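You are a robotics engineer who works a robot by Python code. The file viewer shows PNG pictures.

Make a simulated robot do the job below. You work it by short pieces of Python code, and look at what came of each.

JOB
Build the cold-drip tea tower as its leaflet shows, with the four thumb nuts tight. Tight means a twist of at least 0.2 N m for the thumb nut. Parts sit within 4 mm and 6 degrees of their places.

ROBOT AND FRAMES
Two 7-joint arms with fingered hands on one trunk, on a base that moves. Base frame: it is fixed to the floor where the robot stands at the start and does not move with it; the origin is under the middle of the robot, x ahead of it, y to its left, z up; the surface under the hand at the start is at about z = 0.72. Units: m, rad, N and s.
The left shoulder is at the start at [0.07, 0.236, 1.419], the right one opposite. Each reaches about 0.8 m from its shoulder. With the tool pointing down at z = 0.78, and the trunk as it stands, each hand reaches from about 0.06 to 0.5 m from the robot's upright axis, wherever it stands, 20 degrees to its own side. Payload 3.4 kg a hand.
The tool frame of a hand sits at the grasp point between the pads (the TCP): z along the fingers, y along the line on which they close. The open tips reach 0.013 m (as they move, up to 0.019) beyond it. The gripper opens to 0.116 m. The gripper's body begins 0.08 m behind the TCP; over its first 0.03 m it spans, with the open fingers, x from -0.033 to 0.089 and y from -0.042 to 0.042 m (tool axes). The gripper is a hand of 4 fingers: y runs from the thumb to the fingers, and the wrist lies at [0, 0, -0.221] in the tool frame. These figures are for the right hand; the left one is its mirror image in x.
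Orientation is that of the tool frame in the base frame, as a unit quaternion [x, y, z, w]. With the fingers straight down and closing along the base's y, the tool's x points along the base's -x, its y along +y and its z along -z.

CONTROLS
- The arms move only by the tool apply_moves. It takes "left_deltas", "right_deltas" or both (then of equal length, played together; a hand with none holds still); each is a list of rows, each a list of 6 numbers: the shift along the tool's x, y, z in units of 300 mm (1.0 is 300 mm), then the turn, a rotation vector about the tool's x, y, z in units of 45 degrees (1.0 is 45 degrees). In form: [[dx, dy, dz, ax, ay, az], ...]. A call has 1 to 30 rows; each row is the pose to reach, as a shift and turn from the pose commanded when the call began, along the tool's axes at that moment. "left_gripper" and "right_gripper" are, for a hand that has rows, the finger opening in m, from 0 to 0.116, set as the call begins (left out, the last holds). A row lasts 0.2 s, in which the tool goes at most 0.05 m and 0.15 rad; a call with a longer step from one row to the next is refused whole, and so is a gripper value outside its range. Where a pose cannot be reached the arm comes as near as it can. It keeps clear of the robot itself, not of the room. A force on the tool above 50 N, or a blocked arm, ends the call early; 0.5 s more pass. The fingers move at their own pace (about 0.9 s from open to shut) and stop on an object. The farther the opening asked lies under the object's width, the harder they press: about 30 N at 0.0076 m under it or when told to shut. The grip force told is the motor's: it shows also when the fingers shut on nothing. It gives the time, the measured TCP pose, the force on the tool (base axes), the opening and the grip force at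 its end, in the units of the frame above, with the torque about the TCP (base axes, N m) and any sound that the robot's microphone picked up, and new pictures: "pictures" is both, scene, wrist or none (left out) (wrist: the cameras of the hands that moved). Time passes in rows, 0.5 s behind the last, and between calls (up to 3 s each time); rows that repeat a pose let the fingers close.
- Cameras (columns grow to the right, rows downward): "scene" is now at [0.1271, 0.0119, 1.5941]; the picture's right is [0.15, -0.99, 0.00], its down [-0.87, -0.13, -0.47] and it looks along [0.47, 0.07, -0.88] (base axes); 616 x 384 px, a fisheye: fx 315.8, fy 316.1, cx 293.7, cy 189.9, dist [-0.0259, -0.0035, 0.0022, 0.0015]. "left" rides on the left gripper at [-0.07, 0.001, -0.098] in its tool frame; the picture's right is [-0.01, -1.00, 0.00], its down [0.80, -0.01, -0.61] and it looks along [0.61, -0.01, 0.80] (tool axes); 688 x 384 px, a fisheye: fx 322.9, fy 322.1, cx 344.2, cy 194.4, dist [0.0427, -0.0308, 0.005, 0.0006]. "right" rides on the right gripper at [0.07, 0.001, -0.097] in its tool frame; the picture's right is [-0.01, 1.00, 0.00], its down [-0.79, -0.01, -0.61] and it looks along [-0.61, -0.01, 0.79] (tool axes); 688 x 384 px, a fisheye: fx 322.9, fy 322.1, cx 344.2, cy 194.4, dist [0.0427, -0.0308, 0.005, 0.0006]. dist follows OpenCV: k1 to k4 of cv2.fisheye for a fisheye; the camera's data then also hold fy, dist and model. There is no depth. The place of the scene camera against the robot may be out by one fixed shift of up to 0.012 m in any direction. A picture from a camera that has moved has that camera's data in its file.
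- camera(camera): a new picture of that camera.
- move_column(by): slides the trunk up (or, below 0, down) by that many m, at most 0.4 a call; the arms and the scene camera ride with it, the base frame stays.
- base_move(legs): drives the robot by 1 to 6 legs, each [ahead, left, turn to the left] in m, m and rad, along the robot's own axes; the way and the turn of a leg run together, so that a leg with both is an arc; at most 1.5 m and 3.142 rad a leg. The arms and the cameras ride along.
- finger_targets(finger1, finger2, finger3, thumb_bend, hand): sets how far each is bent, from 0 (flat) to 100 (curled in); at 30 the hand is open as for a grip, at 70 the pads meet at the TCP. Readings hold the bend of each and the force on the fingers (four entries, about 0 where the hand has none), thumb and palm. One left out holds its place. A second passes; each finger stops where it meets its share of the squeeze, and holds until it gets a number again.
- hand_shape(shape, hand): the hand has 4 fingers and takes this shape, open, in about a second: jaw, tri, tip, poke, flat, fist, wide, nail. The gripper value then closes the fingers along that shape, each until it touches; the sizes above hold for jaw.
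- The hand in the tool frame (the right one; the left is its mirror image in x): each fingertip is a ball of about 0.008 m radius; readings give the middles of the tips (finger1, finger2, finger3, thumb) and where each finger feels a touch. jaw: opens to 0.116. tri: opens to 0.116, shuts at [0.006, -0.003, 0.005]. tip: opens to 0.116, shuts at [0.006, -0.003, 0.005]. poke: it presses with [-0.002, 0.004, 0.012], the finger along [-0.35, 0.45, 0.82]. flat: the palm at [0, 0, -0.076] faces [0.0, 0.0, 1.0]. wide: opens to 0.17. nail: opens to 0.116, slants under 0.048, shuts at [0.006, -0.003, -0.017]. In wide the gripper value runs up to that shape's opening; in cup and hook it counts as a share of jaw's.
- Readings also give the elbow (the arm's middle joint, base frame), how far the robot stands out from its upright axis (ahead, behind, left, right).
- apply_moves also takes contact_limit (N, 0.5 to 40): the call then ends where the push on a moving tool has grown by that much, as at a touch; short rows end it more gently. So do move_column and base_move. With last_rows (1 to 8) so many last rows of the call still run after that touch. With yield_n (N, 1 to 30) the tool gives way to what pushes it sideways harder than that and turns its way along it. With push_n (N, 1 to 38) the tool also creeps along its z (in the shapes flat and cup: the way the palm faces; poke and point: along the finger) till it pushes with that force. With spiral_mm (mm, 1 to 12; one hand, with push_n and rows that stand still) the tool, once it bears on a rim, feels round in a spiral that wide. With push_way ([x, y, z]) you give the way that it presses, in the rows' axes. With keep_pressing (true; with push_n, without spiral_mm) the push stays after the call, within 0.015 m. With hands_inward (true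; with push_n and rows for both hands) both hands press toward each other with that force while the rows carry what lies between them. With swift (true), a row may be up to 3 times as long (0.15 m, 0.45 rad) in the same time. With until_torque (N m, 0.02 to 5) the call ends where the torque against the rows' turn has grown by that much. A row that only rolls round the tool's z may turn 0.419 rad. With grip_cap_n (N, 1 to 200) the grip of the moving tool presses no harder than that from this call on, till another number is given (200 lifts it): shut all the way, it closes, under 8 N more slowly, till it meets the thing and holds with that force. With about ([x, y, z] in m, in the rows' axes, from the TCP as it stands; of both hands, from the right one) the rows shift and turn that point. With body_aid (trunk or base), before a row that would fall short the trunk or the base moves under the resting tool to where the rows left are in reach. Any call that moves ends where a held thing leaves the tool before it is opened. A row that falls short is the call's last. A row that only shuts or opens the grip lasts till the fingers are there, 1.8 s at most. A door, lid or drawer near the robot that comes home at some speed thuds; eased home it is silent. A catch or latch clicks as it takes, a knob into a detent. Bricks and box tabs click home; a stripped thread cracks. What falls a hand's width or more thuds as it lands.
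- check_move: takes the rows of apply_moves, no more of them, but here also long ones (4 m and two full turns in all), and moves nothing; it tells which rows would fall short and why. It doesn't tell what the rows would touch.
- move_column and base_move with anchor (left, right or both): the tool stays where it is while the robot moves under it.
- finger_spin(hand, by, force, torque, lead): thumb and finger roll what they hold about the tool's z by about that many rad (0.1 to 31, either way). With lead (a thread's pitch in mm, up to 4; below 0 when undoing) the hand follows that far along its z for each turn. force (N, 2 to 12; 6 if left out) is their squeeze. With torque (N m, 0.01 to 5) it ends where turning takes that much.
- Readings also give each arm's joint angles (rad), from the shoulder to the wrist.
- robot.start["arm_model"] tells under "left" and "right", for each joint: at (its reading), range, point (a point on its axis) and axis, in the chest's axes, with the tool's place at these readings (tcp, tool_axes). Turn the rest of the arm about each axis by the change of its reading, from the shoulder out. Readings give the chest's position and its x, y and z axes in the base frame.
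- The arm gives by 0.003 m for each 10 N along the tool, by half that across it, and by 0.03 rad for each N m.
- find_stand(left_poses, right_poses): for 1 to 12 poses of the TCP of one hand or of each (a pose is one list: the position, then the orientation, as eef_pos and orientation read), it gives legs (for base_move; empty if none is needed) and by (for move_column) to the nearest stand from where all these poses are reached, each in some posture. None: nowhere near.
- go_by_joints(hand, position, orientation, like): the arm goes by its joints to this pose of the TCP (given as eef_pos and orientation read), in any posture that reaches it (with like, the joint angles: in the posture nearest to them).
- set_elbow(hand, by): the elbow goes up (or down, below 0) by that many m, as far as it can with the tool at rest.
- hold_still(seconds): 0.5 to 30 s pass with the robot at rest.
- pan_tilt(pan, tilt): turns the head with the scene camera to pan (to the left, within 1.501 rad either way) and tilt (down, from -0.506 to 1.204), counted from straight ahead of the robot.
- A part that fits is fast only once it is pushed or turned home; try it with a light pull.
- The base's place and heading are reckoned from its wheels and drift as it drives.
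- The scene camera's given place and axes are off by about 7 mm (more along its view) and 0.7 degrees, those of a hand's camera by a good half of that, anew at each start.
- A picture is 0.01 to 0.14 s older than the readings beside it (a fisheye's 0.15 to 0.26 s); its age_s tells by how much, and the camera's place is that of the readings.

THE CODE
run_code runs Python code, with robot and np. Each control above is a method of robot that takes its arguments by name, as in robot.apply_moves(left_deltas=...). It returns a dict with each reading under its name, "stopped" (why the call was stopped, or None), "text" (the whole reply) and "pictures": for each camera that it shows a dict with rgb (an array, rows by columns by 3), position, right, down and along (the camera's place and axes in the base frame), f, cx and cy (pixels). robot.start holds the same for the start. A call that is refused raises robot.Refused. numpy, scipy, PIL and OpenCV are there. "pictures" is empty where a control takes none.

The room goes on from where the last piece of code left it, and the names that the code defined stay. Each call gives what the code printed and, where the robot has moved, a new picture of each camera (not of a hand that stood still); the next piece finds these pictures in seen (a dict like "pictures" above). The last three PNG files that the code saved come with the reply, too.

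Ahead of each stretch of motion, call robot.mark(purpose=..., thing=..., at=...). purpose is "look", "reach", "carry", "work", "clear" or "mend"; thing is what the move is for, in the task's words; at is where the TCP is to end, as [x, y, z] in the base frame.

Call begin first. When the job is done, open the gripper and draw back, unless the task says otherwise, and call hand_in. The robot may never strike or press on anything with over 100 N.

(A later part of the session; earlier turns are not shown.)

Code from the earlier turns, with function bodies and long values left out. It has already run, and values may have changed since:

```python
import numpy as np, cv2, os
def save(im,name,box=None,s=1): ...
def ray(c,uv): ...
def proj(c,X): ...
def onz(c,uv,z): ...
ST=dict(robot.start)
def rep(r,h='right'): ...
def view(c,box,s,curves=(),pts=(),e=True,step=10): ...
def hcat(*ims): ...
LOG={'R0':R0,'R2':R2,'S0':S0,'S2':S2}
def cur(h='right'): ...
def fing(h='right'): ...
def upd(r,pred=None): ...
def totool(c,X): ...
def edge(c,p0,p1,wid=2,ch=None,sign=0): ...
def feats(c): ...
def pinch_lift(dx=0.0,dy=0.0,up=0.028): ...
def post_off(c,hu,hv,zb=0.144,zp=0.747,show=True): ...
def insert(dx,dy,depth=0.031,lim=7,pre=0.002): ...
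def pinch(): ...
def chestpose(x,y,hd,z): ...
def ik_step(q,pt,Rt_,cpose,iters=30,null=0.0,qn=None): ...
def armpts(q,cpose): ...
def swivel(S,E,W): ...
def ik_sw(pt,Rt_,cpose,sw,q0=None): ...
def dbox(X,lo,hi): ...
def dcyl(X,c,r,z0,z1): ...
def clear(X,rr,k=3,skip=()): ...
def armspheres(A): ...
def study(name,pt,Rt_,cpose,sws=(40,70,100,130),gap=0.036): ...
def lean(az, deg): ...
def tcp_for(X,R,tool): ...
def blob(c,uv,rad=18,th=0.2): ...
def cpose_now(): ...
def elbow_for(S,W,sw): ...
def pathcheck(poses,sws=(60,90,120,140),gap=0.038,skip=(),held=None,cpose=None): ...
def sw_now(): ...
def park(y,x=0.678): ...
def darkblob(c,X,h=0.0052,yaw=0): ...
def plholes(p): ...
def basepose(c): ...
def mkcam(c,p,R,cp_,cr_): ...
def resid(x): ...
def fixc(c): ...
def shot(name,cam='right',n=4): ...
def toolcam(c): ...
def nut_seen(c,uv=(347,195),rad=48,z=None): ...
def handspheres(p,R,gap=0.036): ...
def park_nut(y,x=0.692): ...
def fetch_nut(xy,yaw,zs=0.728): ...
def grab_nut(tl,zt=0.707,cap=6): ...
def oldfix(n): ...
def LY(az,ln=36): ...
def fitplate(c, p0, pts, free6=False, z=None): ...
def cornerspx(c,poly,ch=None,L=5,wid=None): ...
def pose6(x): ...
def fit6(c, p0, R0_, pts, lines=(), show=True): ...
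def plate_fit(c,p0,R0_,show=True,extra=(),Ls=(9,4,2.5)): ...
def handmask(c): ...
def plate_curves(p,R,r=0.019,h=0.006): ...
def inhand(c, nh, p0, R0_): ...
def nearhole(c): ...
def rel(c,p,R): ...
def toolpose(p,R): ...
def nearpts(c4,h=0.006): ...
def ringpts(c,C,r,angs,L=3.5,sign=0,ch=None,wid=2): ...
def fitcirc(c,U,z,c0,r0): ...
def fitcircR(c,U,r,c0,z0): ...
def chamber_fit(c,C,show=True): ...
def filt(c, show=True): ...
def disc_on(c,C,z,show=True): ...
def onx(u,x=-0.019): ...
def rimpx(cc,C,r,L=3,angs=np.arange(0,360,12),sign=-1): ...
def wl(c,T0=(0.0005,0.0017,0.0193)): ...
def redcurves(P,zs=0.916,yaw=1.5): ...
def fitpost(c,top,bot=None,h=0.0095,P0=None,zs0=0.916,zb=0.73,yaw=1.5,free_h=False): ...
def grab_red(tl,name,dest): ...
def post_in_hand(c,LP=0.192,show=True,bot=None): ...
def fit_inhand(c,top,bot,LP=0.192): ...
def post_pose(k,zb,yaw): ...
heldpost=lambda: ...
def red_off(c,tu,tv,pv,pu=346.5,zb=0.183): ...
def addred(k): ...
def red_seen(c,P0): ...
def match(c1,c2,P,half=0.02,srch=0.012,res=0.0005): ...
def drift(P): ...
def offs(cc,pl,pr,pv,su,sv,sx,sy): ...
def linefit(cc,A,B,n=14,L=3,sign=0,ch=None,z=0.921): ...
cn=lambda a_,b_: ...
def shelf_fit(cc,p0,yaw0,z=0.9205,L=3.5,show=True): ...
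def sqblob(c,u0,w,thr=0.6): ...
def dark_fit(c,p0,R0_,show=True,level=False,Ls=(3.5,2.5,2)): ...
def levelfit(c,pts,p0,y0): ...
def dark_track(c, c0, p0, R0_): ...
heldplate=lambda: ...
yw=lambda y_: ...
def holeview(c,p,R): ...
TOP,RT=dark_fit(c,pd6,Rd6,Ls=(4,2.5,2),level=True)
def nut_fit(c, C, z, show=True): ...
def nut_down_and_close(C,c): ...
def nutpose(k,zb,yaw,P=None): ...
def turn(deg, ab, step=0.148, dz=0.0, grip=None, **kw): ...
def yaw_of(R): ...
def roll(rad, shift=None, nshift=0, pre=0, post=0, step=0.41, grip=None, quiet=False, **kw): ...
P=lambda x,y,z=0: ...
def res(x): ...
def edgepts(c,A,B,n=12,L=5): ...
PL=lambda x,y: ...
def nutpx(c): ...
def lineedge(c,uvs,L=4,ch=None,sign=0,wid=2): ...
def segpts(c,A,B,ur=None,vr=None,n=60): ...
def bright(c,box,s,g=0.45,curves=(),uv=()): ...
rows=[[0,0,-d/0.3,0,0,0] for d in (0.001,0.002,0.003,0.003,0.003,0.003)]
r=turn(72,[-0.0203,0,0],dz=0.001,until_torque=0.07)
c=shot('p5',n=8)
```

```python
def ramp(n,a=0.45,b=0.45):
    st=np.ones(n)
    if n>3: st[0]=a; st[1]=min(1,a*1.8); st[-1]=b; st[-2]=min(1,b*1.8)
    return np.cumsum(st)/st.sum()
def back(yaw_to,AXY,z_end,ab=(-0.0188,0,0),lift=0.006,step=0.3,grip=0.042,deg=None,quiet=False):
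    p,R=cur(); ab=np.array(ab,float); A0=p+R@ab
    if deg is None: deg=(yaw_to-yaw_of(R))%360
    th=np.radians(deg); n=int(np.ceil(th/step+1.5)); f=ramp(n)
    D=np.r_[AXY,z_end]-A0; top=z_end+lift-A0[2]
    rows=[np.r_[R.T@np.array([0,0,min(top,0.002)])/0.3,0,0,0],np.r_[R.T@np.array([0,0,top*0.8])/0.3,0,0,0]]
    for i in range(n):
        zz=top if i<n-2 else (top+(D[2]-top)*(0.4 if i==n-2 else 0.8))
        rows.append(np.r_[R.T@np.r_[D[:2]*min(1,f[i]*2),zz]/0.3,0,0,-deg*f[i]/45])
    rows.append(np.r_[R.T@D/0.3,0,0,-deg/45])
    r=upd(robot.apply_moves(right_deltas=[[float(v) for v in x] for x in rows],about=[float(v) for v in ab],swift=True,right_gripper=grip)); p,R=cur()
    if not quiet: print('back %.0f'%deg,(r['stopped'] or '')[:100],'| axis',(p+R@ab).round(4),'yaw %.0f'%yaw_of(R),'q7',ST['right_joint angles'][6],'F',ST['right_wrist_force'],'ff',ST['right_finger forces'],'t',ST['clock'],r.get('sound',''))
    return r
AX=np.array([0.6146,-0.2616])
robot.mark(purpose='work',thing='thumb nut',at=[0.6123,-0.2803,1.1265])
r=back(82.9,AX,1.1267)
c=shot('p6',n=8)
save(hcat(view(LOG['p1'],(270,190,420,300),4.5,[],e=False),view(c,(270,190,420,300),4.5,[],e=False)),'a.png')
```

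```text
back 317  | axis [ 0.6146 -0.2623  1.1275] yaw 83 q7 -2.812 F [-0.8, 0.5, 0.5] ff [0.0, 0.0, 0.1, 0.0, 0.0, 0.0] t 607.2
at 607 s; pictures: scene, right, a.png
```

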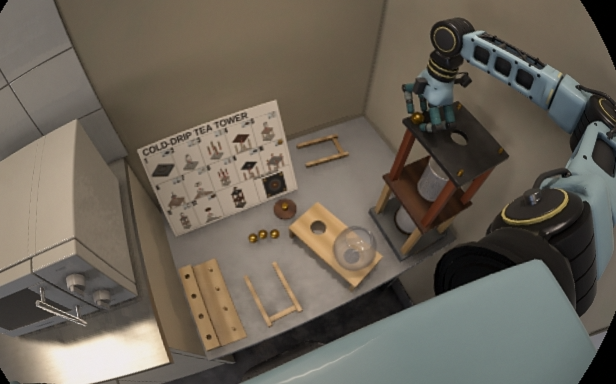

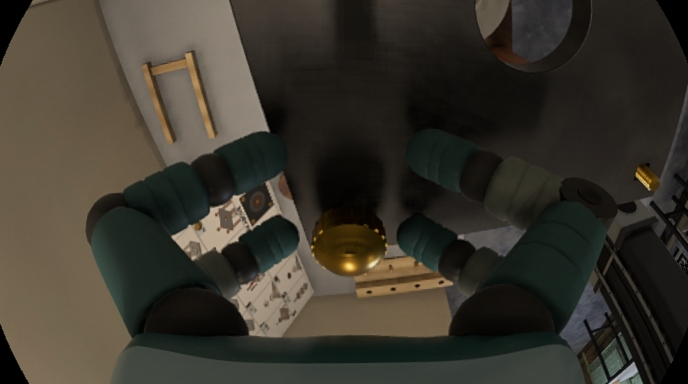

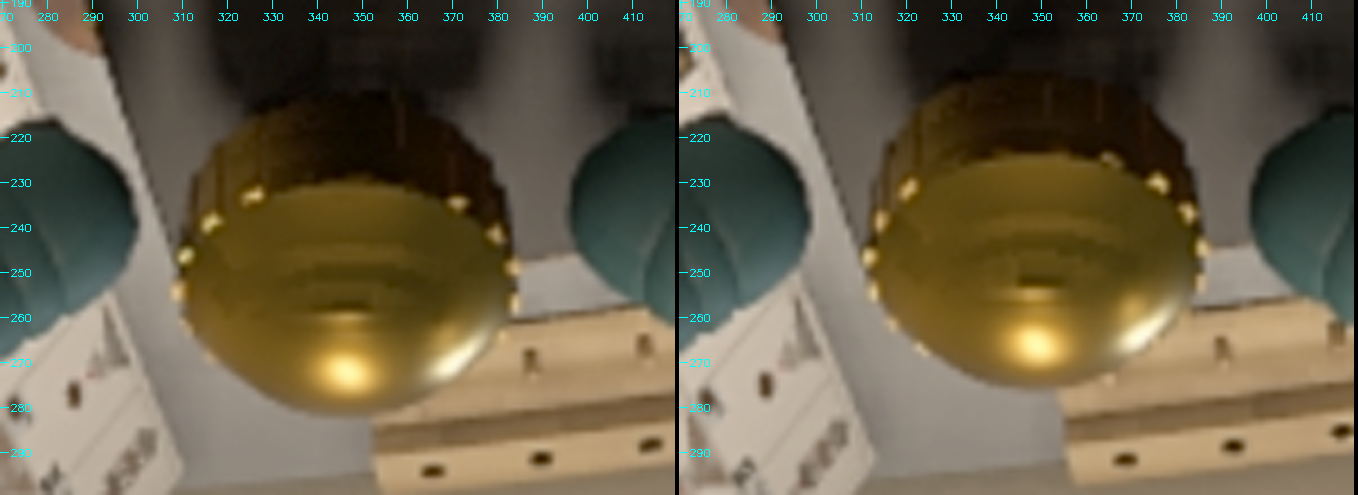

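```python
def stroke(deg,ab=(-0.0195,0,0),z_end=None,step=0.205,grip=0.006,cap=6,tq=0.09,pre=1,quiet=False):
    p,R=cur(); th=np.radians(deg); n=int(np.ceil(th/step+1.2)); f=ramp(n,0.5,0.55)
    dz=0 if z_end is None else p[2]-z_end
    rows=[[0.]*6]*pre+[[0,0,float(dz*a/0.3),0,0,float(deg*a/45)] for a in f]
    kw=dict(swift=True) if step>0.149 else {}
    if grip is not None: kw.update(right_gripper=grip,grip_cap_n=cap)
    r=upd(robot.apply_moves(right_deltas=rows,about=[float(v) for v in ab],until_torque=tq,**kw)); p,R=cur()
    t=ST['right_touch']; tp=ST['right_fingertips']
    off=np.mean([t[i][0]-tp[i][0] for i in (1,2)]) if t and t[1] and t[2] else np.nan
    dzt=np.mean([t[i][2]-tp[i][2] for i in (1,2)]) if t and t[1] and t[2] else np.nan
    if not quiet: print('stroke %.0f'%deg,(r['stopped'] or '')[:100],'| axis',(p+R@np.array(ab)).round(4),'yaw %.0f'%yaw_of(R),'q7',ST['right_joint angles'][6],'F',ST['right_wrist_force'],'T',ST['right_ft_torque'],'ff',ST['right_finger forces'],'off %.4f dz %.4f'%(off,dzt),'t',ST['clock'],r.get('sound',''))
    return r
def gauge(c,show=True):
    # FL start pose: stud from the plate's edges, nut height from the near edge of its dome
    Uf=lineedge(c,segpts(c,PL(.095,.095),PL(.095,-0.05),vr=(20,115)),7,None,0,3)
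    Ul=lineedge(c,segpts(c,PL(.095,.095),PL(-0.06,.095),ur=(462,497)),7,None,1,2)
    a=np.median((onz(c,Uf,1.1265)-TOP)@RT[:,0])-0.095; b=np.median((onz(c,Ul,1.1265)-TOP)@RT[:,1])-0.095
    S=PL(.075+a,.075+b); u=proj(c,S+[0,0,0.016])[0]
    v=edge(c,(u[0],200),(u[0],240),6,(0,1,0),1); d=ray(c,v[None])[0]
    t=(np.linalg.norm(S[:2]-c['position'][:2])-0.013)/np.linalg.norm(d[:2]); z=c['position'][2]+t*d[2]
    if show: print('stud',S[:2].round(4),'tool',totool(c,S)[0].round(4),'near edge',v.round(1),'band top %.4f'%z)
    return S,z
for k in ('p1','p2','p6'): gauge(LOG[k])
r=stroke(317,z_end=1.1256)
c=shot('p7',n=4)
save(view(c,(270,190,420,300),4.5,[],e=False),'a.png')
```

```text
stud [ 0.6122 -0.2646] tool [-0.0165  0.0015  0.    ] near edge [347.4 230.4] band top 1.1476
stud [ 0.6122 -0.2635] tool [-0.0173  0.0018 -0.0007] near edge [349.1 233.6] band top 1.1474
stud [ 0.6135 -0.2655] tool [-0.0155  0.0006  0.001 ] near edge [343.8 224. ] band top 1.1463
stroke 317  | axis [ 0.6132 -0.2611  1.1257] yaw -234 q7 2.726 F [0.1, -0.4, 1.2] T [0.03, 0.05, 0.06] ff [0.1, 6.8, 6.5, 0.1, 0.0, 0.1] off 0.0003 dz -0.0005 t 618.6
at 619 s; pictures: scene, right, a.png
```

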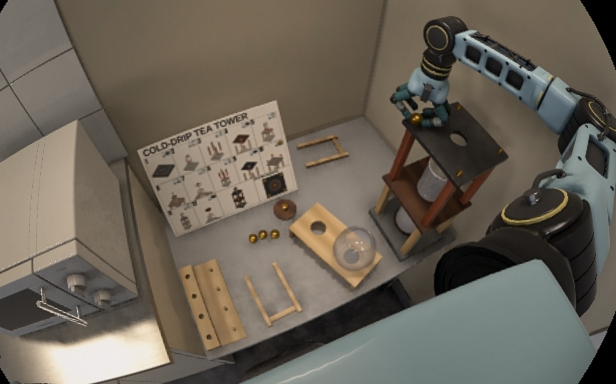

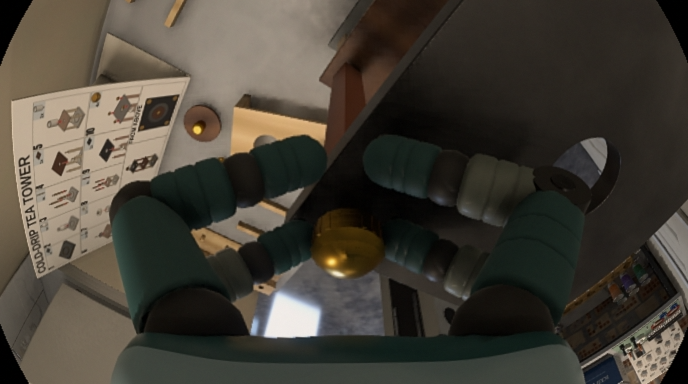

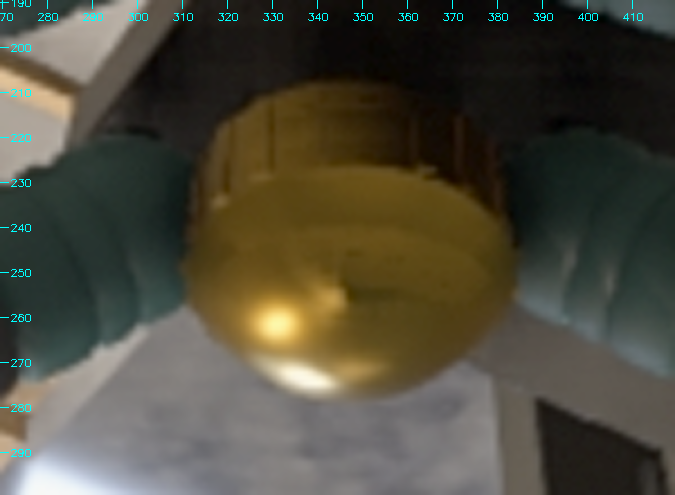

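```python
ims=[]
for i in range(2):
    r=back(82.9,AX+[0,0.0003],1.1262)
    c=shot('g%d'%i,n=3); S,z=gauge(c); ims.append(view(c,(280,180,420,290),4.5,[],e=False))
    tl=totool(c,S)[0]
    if r['stopped'] or abs(tl[0]+0.016)>0.002 or abs(tl[1])>0.004: print('check'); break
    r=stroke(317,z_end=1.1252)
    if r['stopped'] or min(ST['right_finger forces'][1:3])<3: break
save(hcat(*ims),'a.png')
```

```text
back 317  | axis [ 0.6166 -0.2612  1.1268] yaw 83 q7 -2.806 F [-0.5, -0.3, 1.5] ff [1.0, 0.0, 0.0, 0.1, 0.1, 0.0] t 626.6 
stud [ 0.6151 -0.2622] tool [-0.0176  0.0014  0.0002] near edge [351.5 222.2] band top 1.1429
stroke 317  | axis [ 0.6157 -0.261   1.1242] yaw -234 q7 2.726 F [0.2, -0.6, -0.5] T [-0.02, -0.01, 0.06] ff [0.0, 5.5, 5.2, 0.0, 0.0, 0.1] off 0.0008 dz -0.0006 t 638.4 
back 317  | axis [ 0.6146 -0.2603  1.1268] yaw 83 q7 -2.8 F [-0.2, -0.3, -0.4] ff [0.0, 0.0, 0.0, 0.0, 0.0, 0.1] t 643.6 
stud [ 0.6142 -0.2636] tool [-0.0155  0.      0.0002] near edge [347.7 219.4] band top 1.1439
stroke 317  | axis [ 0.6148 -0.2619  1.1257] yaw -234 q7 2.733 F [-0.1, 0.4, -0.2] T [-0.03, 0.05, 0.03] ff [0.1, 7.3, 6.9, 0.1, 0.0, 0.0] off 0.0006 dz 0.0005 t 655.0
at 655 s; pictures: scene, a.png
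```

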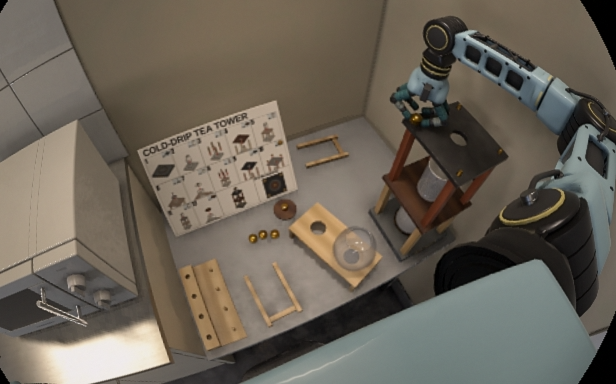

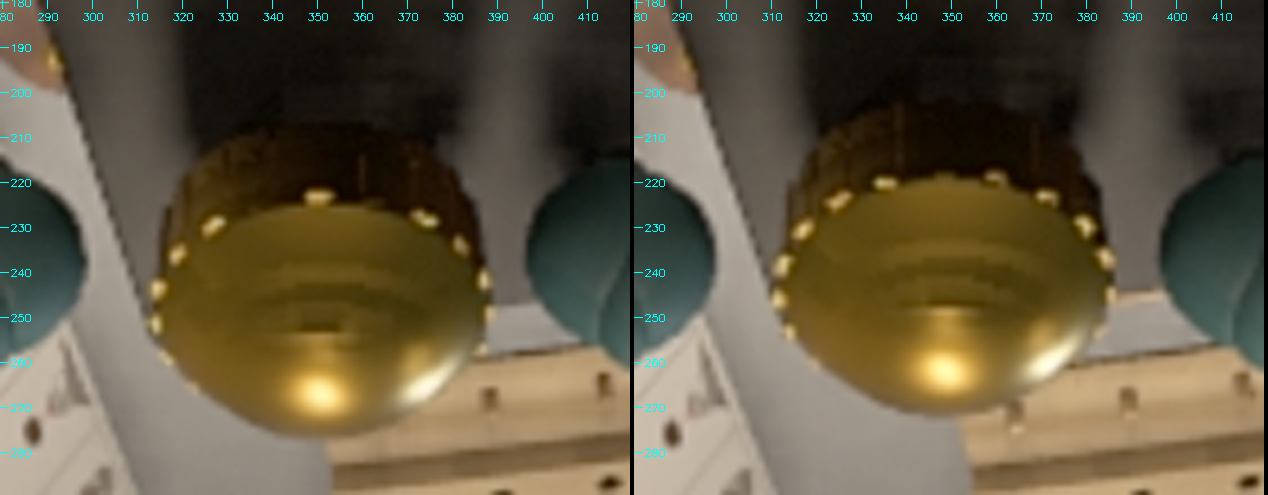

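```python
ims=[]
for i in range(2,4):
    r=back(82.9,AX+[0,0.0006],1.1272,grip=0.040)
    c=shot('g%d'%i,n=3); S,z=gauge(c); ims.append(view(c,(280,180,420,290),4.5,[],e=False))
    tl=totool(c,S)[0]
    if r['stopped'] or abs(tl[0]+0.0163)<0 or abs(tl[0]+0.0163)>0.0022 or abs(tl[1])>0.004: print('check'); break
    r=stroke(317,z_end=1.1252)
    if r['stopped'] or min(ST['right_finger forces'][1:3])<3: break
c=shot('g4',n=3); ims.append(view(c,(280,180,420,290),4.5,[],e=False))
save(hcat(*ims),'a.png'); fing()
```

```text
back 317  | axis [ 0.614  -0.2594  1.1261] yaw 83 q7 -2.793 F [0.5, -0.6, -0.3] ff [0.0, 0.0, 0.1, 0.1, 0.0, 0.0] t 662.2 
stud [ 0.6134 -0.2644] tool [-0.0138 -0.0001 -0.0005] near edge [347.5 215.2] band top 1.1429
check
{'right_finger_gap': 0.0405, 'right_shape': 'nail', 'right_bend': [61.0, 60.0, 60.0, 48.0], 'right_finger forces': [0.0, 0.0, 0.1, 0.1, 0.0, 0.0], 'right_fingertips': [[0.0195, 0.0254, -0.016], [-0.0184, 0.026, -0.0162], [-0.019, -0.0257, -0.0157], [0.0183, -0.0263, -0.0151]], 'right_touch': [None, [-0.0191, 0.013, -0.0172], [-0.0182, -0.0134, -0.0168], None]}
at 662 s; pictures: scene, right, a.png
```

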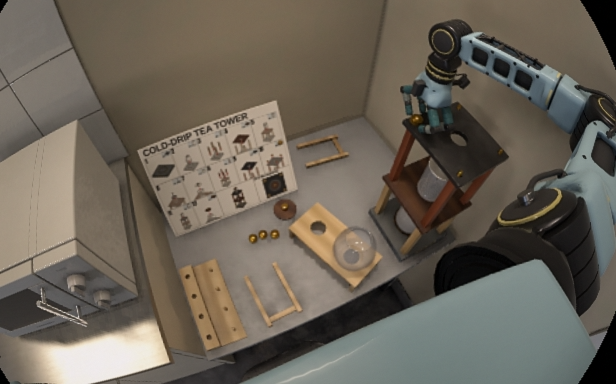

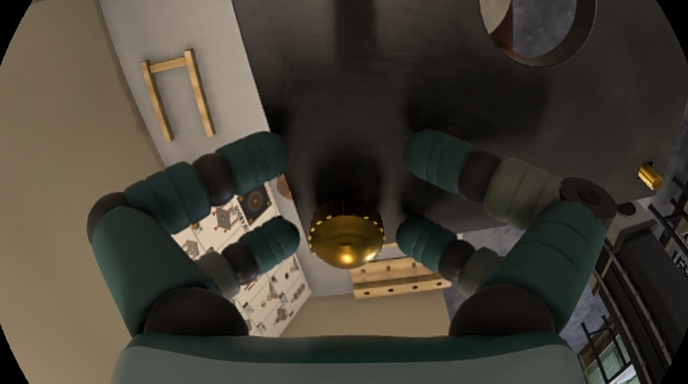

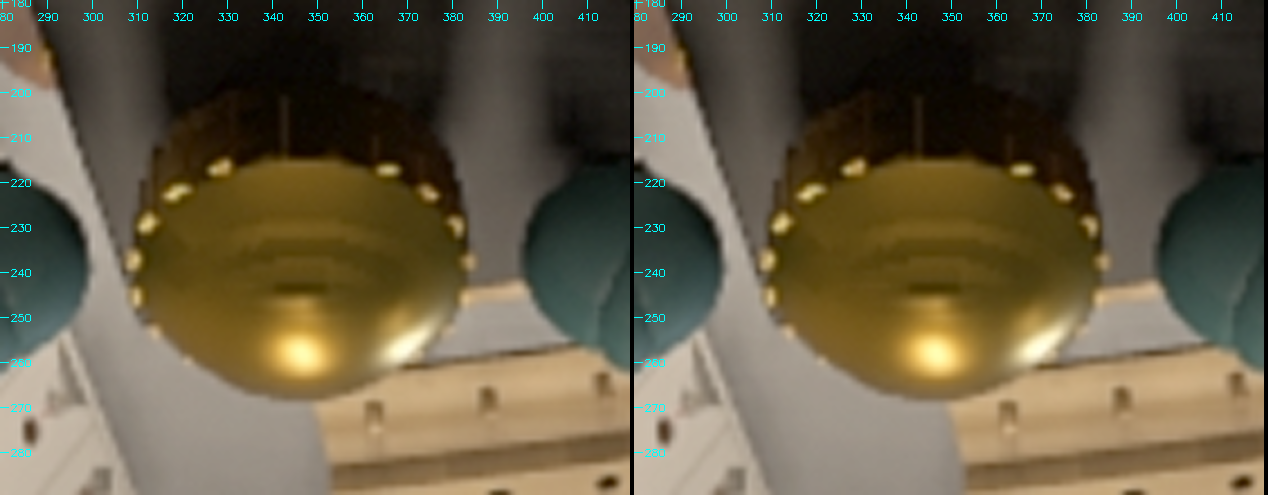

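```python
def pinch(dx=0,dy=0,dz=0,grip=0.006,cap=6,n=7):
    row=[float(dx/0.3),float(dy/0.3),float(dz/0.3),0,0,0]
    r=upd(robot.apply_moves(right_deltas=[row]*n,right_gripper=grip,grip_cap_n=cap))
    t=ST['right_touch']; tp=ST['right_fingertips']
    ok=t and t[1] and t[2]
    print('pinch p',cur()[0].round(4),'ff',ST['right_finger forces'],'F',r.get('right_mean force'),('off %.4f dz %.4f y %.4f'%(np.mean([t[i][0]-tp[i][0] for i in (1,2)]),np.mean([t[i][2]-tp[i][2] for i in (1,2)]),(tp[1][1]-tp[2][1])/2)) if ok else t,'t',ST['clock'])
    return r
r=pinch(dx=tl[0]+0.0168,dy=tl[1]-0.001)
if min(ST['right_finger forces'][1:3])>3:
    r=stroke(317,z_end=1.1250,grip=None,pre=0)
c=shot('g5',n=3); save(view(c,(280,180,420,290),4.5,[],e=False),'a.png'); fing()
```

```text
pinch p [ 0.613  -0.2816  1.1262] ff [0.1, 4.2, 4.2, 0.1, 0.1, 0.1] F [0.01, 0.36, -0.67] off 0.0007 dz 0.0006 y 0.0185 t 663.6
stroke 317  | axis [ 0.6145 -0.2624  1.1259] yaw -234 q7 2.723 F [1.3, -0.6, 0.4] T [0.1, 0.04, 0.01] ff [0.0, 3.6, 3.3, 0.1, 0.1, 0.0] off -0.0024 dz -0.0006 t 670.1 
{'right_finger_gap': 0.0161, 'right_shape': 'nail', 'right_bend': [73.0, 71.0, 71.0, 48.0], 'right_finger forces': [0.0, 3.6, 3.3, 0.1, 0.1, 0.0], 'right_fingertips': [[0.019, 0.0121, -0.02], [-0.0193, 0.0162, -0.018], [-0.0193, -0.0161, -0.0174], [0.0176, -0.0143, -0.0192]], 'right_touch': [None, [-0.0224, 0.0097, -0.0189], [-0.0211, -0.0101, -0.0177], None]}
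at 670 s; pictures: scene, right, a.png
```

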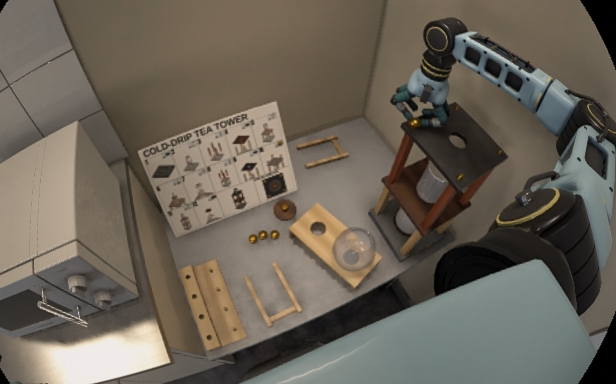

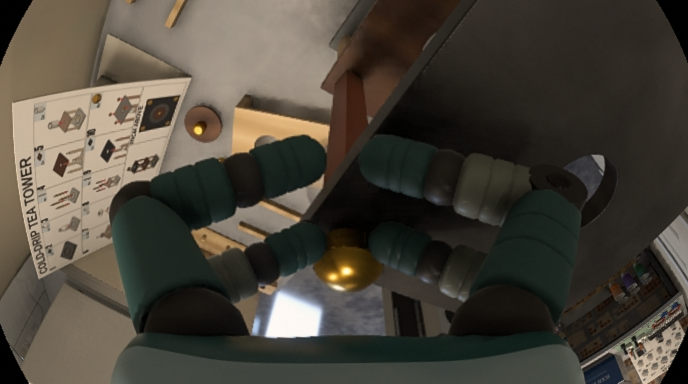

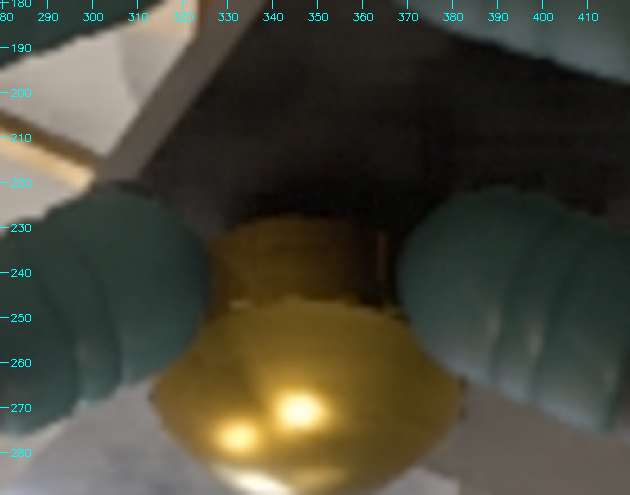

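```python
r=back(82.9,AX+[0,-0.0002],1.1272,grip=0.042)
c=shot('g6',n=4); S,z=gauge(c); tl=totool(c,S)[0]
s=shot('g6s','scene',n=6)
save(hcat(view(c,(280,180,420,290),4.5,[],e=False),view(s,(380,80,530,200),4.125,plate_curves(TOP,RT),e=False)),'a.png')
```

```text
back 317  | axis [ 0.6152 -0.2614  1.1264] yaw 83 q7 -2.805 F [0.0, -1.0, 0.1] ff [0.0, 0.0, 0.0, 0.0, 0.0, 0.0] t 677.6 
stud [ 0.613  -0.2632] tool [-0.0167  0.002  -0.0001] near edge [353.1 219.4] band top 1.1423
at 678 s; pictures: scene, right, a.png
```

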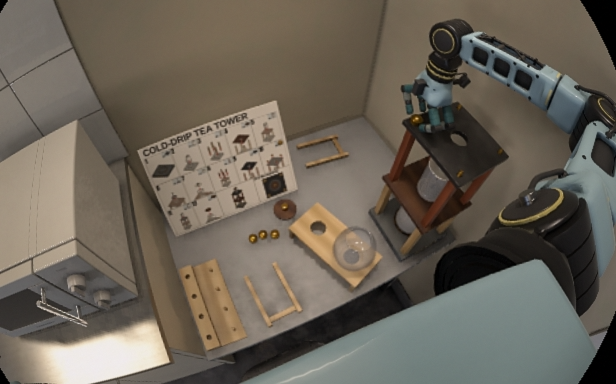

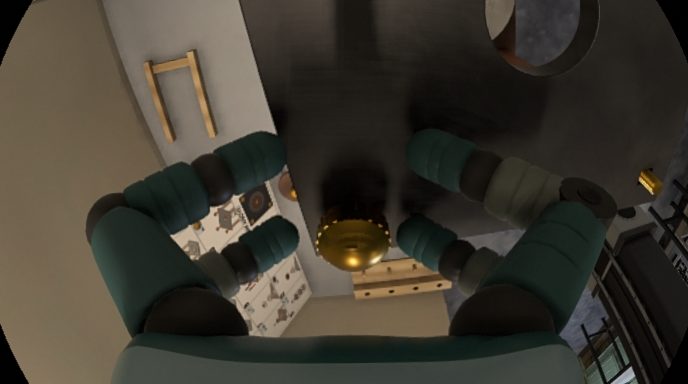

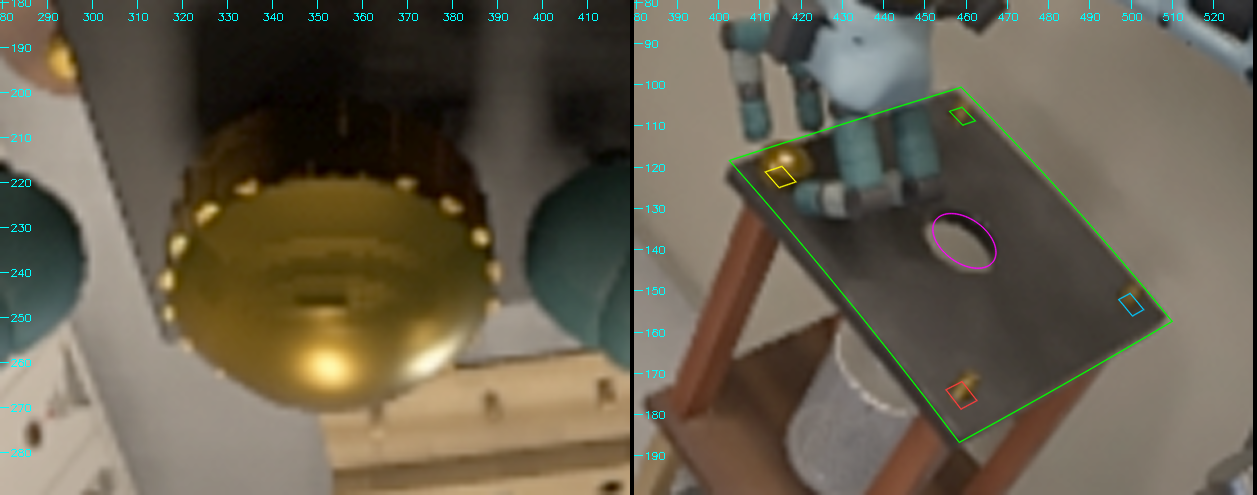

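```python
ims=[]
for i in range(2):
    if i:
        r=back(82.9,AX+[-0.0003,-0.0002],1.1272,grip=0.040)
        c=shot('h%d'%i,n=3); S,z=gauge(c); tl=totool(c,S)[0]; ims.append(view(c,(280,180,420,290),4.5,[],e=False))
        if r['stopped'] or abs(tl[0]+0.016)>0.004 or abs(tl[1])>0.004: print('check'); break
    r=pinch(dx=tl[0]+0.016,dy=tl[1]-0.0005,dz=max(0,cur()[0][2]-1.1263))
    if min(ST['right_finger forces'][1:3])<3: break
    r=stroke(317,ab=(-0.019,0,0),z_end=1.1250,grip=None,pre=0)
    c=shot('h%de'%i,n=2); ims.append(view(c,(280,180,420,290),4.5,[],e=False))
    if r['stopped'] or min(ST['right_finger forces'][1:3])<3: break
save(hcat(*ims),'a.png'); fing()
```

```text
pinch p [ 0.6114 -0.2799  1.127 ] ff [0.0, 5.8, 6.3, 0.1, 0.1, 0.0] F [0.46, -0.13, -0.48] off 0.0007 dz -0.0005 y 0.0198 t 679.1
stroke 317 stopped in row 29 (right hand): the torque grew by the amount asked; the commanded pose is now the m | axis [ 0.6139 -0.2564  1.1247] yaw -232 q7 2.714 F [-2.4, 4.5, 0.0] T [-0.08, -0.04, 0.09] ff [0.0, 1.0, 9.2, 0.0, 5.4, 0.0] off 0.0012 dz 0.0036 t 685.8 
{'right_finger_gap': 0.0064, 'right_shape': 'nail', 'right_bend': [73.0, 73.0, 74.0, 48.0], 'right_finger forces': [0.0, 1.0, 9.2, 0.0, 5.4, 0.0], 'right_fingertips': [[0.0195, 0.0113, -0.0169], [-0.0191, 0.0113, -0.0171], [-0.0196, -0.0098, -0.0174], [0.0182, -0.0118, -0.0175]], 'right_touch': [None, [-0.0234, 0.0076, -0.0086], [-0.0129, -0.0106, -0.0187], [0.0136, -0.0108, -0.017]]}
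at 686 s; pictures: scene, right, a.png
```

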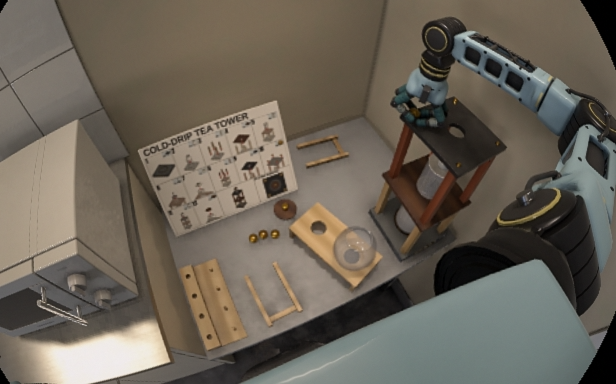

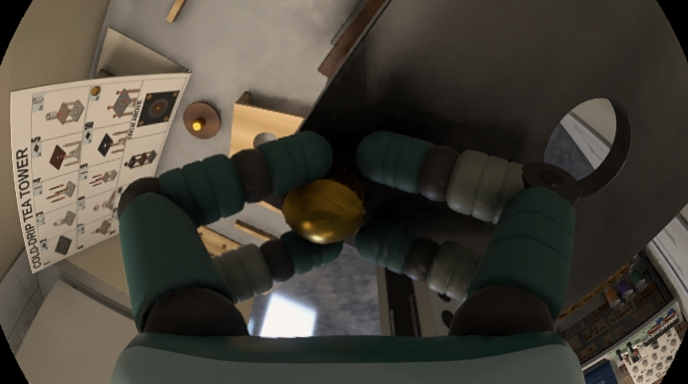

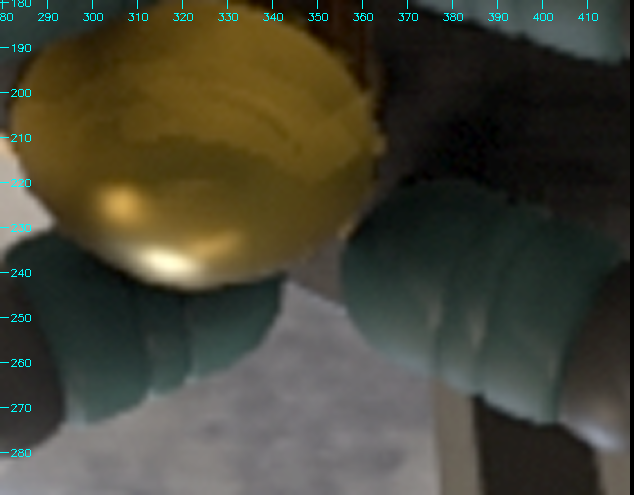

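```python
p,R=cur(); N=p+R@np.array([0.0003,-0.0085,0]); d=np.r_[AX-N[:2],0]; print('nut now',N,'d',d)
F=np.array(ST['right_wrist_force']); d[:2]+=F[:2]*0.0006; d[2]=0.002
robot.mark(purpose='mend',thing='tower top (let it come upright)',at=[float(v) for v in p+d])
f=(1-np.cos(np.linspace(0,np.pi,10)[1:]))/2
rows=[[float(v) for v in np.r_[R.T@(d*a)/0.3,0,0,0]] for a in list(f)+[1,1]]
r=upd(robot.apply_moves(right_deltas=rows)); rep(r); fing(); print(r.get('right_mean force'))
c=shot('i0',n=6); s=shot('i0s','scene',n=6)
save(hcat(bright(c,(250,140,410,270),4),view(s,(380,80,530,200),4.33,plate_curves(TOP,RT),e=False)[:520]),'a.png')
```

```text
nut now [ 0.6325 -0.2664  1.1248] d [-0.0179  0.0048  0.    ]
stopped None | p [ 0.6059 -0.2667  1.1264] rv [ -0.3  -0.3 128.1] F [0.4, -1.5, -2.8] T [-0.01, 0.0, 0.08] gap 0.0055 grip 0.0 elbow [0.3081, -0.3182, 1.4035] t 688.1
{'right_finger_gap': 0.0055, 'right_shape': 'nail', 'right_bend': [73.0, 73.0, 73.0, 49.0], 'right_finger forces': [0.0, 0.1, 6.5, 0.0, 6.8, 0.0], 'right_fingertips': [[0.0195, 0.0113, -0.0169], [-0.0191, 0.0106, -0.0166], [-0.0189, -0.0122, -0.0175], [0.0192, -0.0107, -0.0168]], 'right_touch': [None, None, [-0.0123, -0.0132, -0.0175], [0.0134, -0.0111, -0.0173]]}
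[-0.39, -1.32, -2.66]
at 688 s; pictures: scene, right, a.png
```

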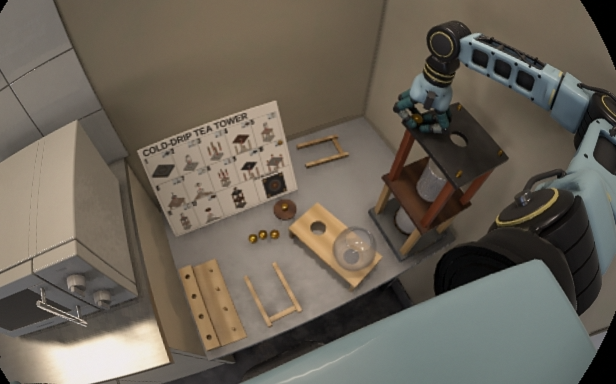

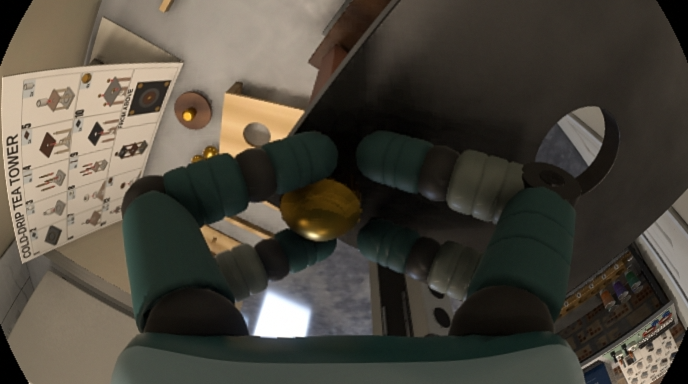

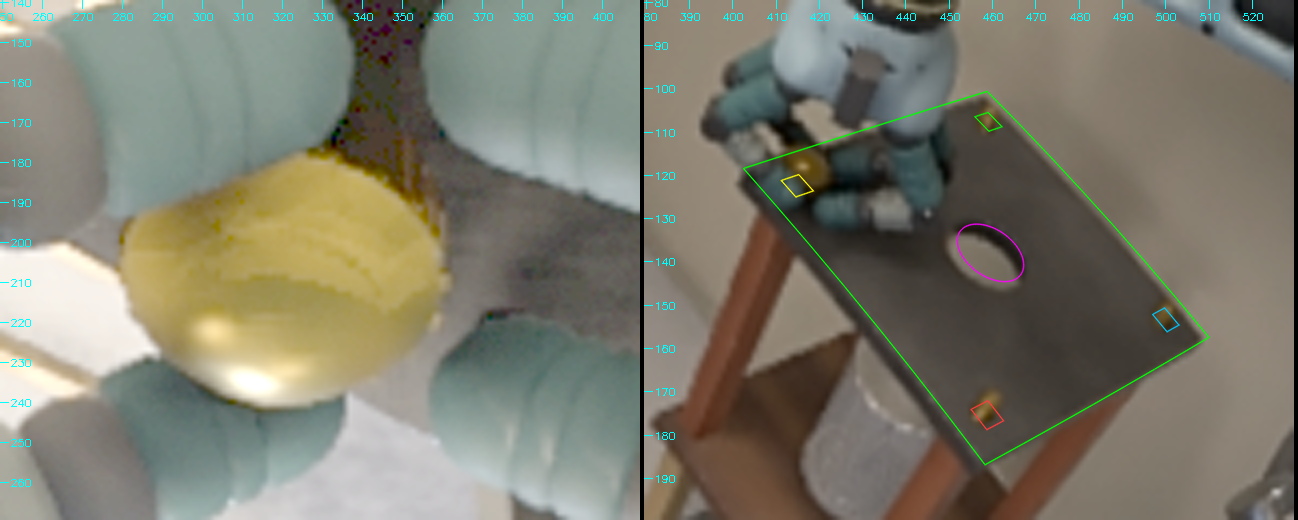

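```python
p,R=cur()
robot.mark(purpose='mend',thing='thumb nut (free the fingers)',at=[float(v) for v in p+[-0.001,-0.003,0.009]])
n=14
rows=[[float(v) for v in np.r_[R.T@np.array([-0.001*min(1,i/4),-0.003*min(1,i/4),0.009*i/n])/0.3,0,0,0]] for i in range(1,n+1)]
r=upd(robot.apply_moves(right_deltas=rows,contact_limit=6)); rep(r); fing(); print(r.get('sound'))
c=shot('i1',n=6); s=shot('i1s','scene',n=6)
save(hcat(bright(c,(250,140,410,270),4),view(s,(380,80,530,200),4.33,plate_curves(TOP,RT),e=False)[:520]),'a.png')
```

```text
stopped None | p [ 0.6055 -0.2706  1.1336] rv [ -0.3  -0.4 128.1] F [-1.0, -1.4, -5.6] T [-0.01, 0.04, 0.0] gap 0.0062 grip 0.1 elbow [0.3043, -0.3145, 1.4122] t 691.4
{'right_finger_gap': 0.0062, 'right_shape': 'nail', 'right_bend': [73.0, 73.0, 73.0, 48.0], 'right_finger forces': [0.0, 0.0, 6.7, 0.1, 6.9, 0.0], 'right_fingertips': [[0.0195, 0.0113, -0.0169], [-0.0191, 0.0106, -0.0166], [-0.0187, -0.0112, -0.0169], [0.0192, -0.0107, -0.0168]], 'right_touch': [None, None, [-0.0123, -0.0124, -0.0181], [0.0134, -0.0108, -0.0178]]}
None
at 691 s; pictures: scene, right, a.png
```

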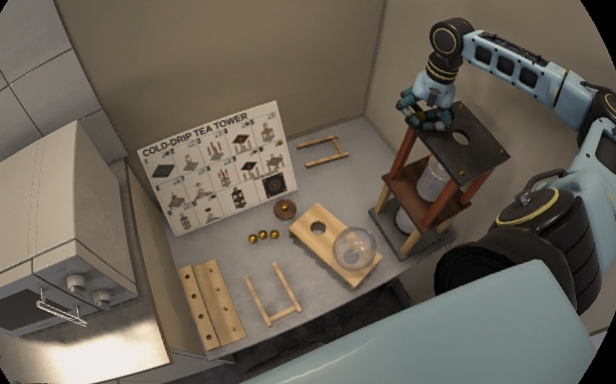

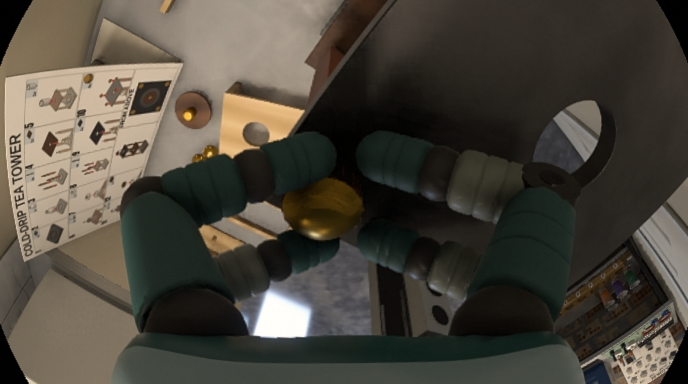

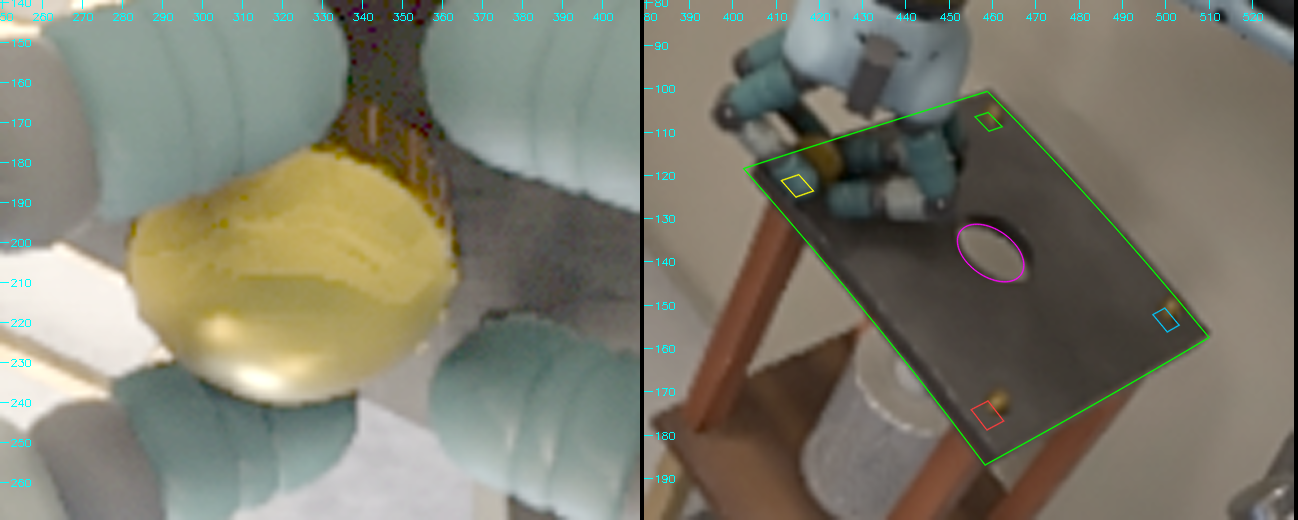

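```python
p,R=cur()
robot.mark(purpose='mend',thing='red post and dark plate (set back down)',at=[float(v) for v in p+[0,0,-0.0035]])
f=(1-np.cos(np.linspace(0,np.pi,11)[1:]))/2
rows=[[0,0,0,0,float(11*a/45),0] for a in f]
r=upd(robot.apply_moves(right_deltas=rows,about=[0.019,0,-0.017],contact_limit=9)); rep(r); fing(); print(r.get('sound'))
c=shot('i2',n=6); s=shot('i2s','scene',n=6)
save(hcat(bright(c,(250,140,410,270),4),view(s,(380,80,530,200),4.33,plate_curves(TOP,RT),e=False)[:520]),'a.png')
```

```text
stopped None | p [ 0.6075 -0.2725  1.1316] rv [-12.2   5.3 127.8] F [-0.7, -0.4, -1.9] T [0.0, 0.06, 0.05] gap 0.0058 grip 0.1 elbow [0.2961, -0.3168, 1.4312] t 694.1
{'right_finger_gap': 0.0058, 'right_shape': 'nail', 'right_bend': [73.0, 74.0, 74.0, 48.0], 'right_finger forces': [0.0, 0.7, 7.4, 0.0, 6.4, 0.0], 'right_fingertips': [[0.0195, 0.0113, -0.0169], [-0.0189, 0.0109, -0.018], [-0.0192, -0.0108, -0.0177], [0.0192, -0.0107, -0.0168]], 'right_touch': [None, [-0.0223, 0.0072, -0.0089], [-0.0138, -0.0111, -0.0168], [0.0132, -0.0111, -0.0171]]}
None
at 694 s; pictures: scene, right, a.png
```

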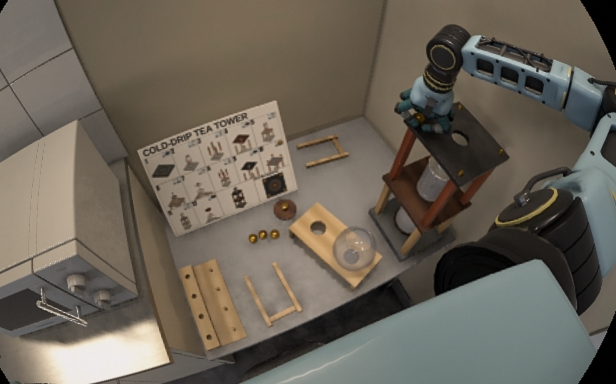

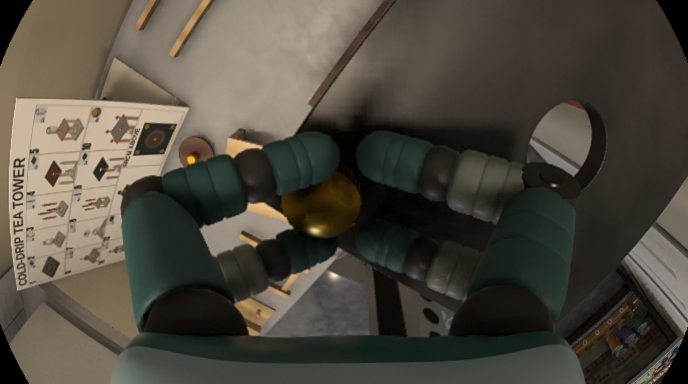

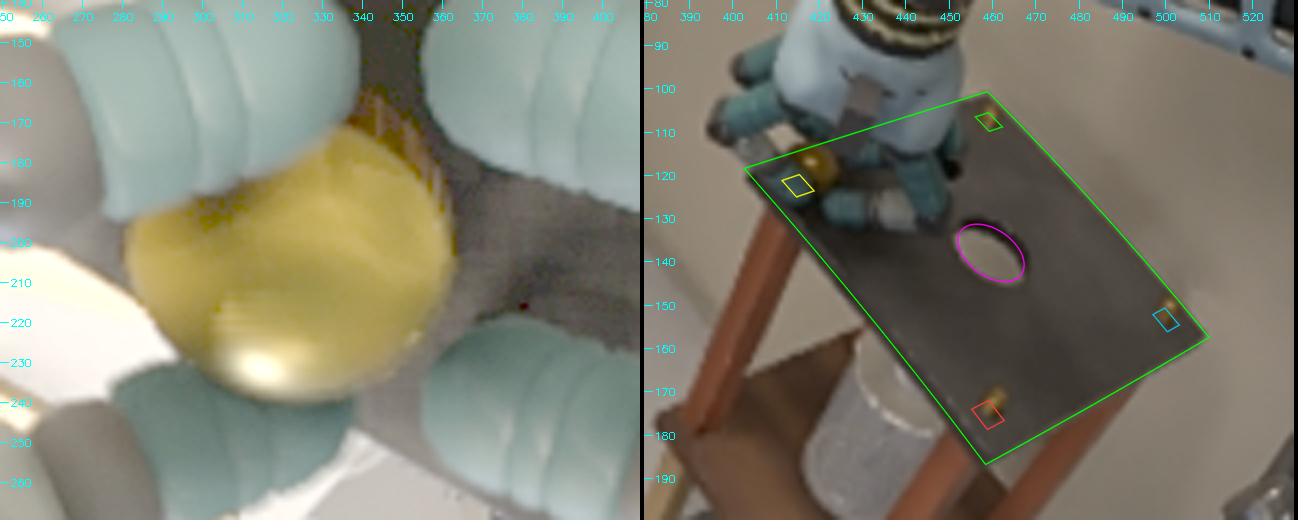

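```python
p,R=cur()
f=(1-np.cos(np.linspace(0,np.pi,11)[1:]))/2
dn=R.T@np.array([0,0,-0.0028])
rows=[[float(v) for v in np.r_[dn*min(1,(i+1)/4)/0.3,0,13*a/45,0]] for i,a in enumerate(f)]+[[float(v) for v in np.r_[dn/0.3,0,13/45,0]]]*2
print(robot.check_move(right_deltas=rows[-1:])['text'][:300])
r=upd(robot.apply_moves(right_deltas=rows,about=[-0.019,0,-0.017],contact_limit=9)); rep(r); fing(); print(r.get('right_mean force'),r.get('sound'))
c=shot('i3',n=6); s=shot('i3s','scene',n=6)
save(hcat(bright(c,(250,140,410,270),4),view(s,(380,80,530,200),4.33,plate_curves(TOP,RT),e=False)[:520]),'a.png')
```

```text
every row is in reach
right fingertips at the last pose, as now bent (base frame): [[0.605, -0.287, 1.153], [0.584, -0.26, 1.136], [0.603, -0.246, 1.136], [0.622, -0.274, 1.155]]
stopped None | p [ 0.6094 -0.2733  1.1356] rv [-27.   12.4 125.7] F [-1.1, 1.3, 0.3] T [-0.01, -0.01, 0.02] gap 0.0057 grip 0.0 elbow [0.2688, -0.3211, 1.3627] t 698.5
{'right_finger_gap': 0.0057, 'right_shape': 'nail', 'right_bend': [73.0, 73.0, 73.0, 49.0], 'right_finger forces': [0.0, 0.1, 1.8, 0.0, 0.5, 0.1], 'right_fingertips': [[0.0195, 0.0113, -0.0169], [-0.0192, 0.011, -0.0162], [-0.0191, -0.0108, -0.0153], [0.0187, -0.0107, -0.0163]], 'right_touch': [None, None, [-0.0134, -0.0104, -0.0102], [0.0122, -0.0101, -0.0128]]}
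[-1.08, 0.48, 0.37] None
at 699 s; pictures: scene, right, a.png
```

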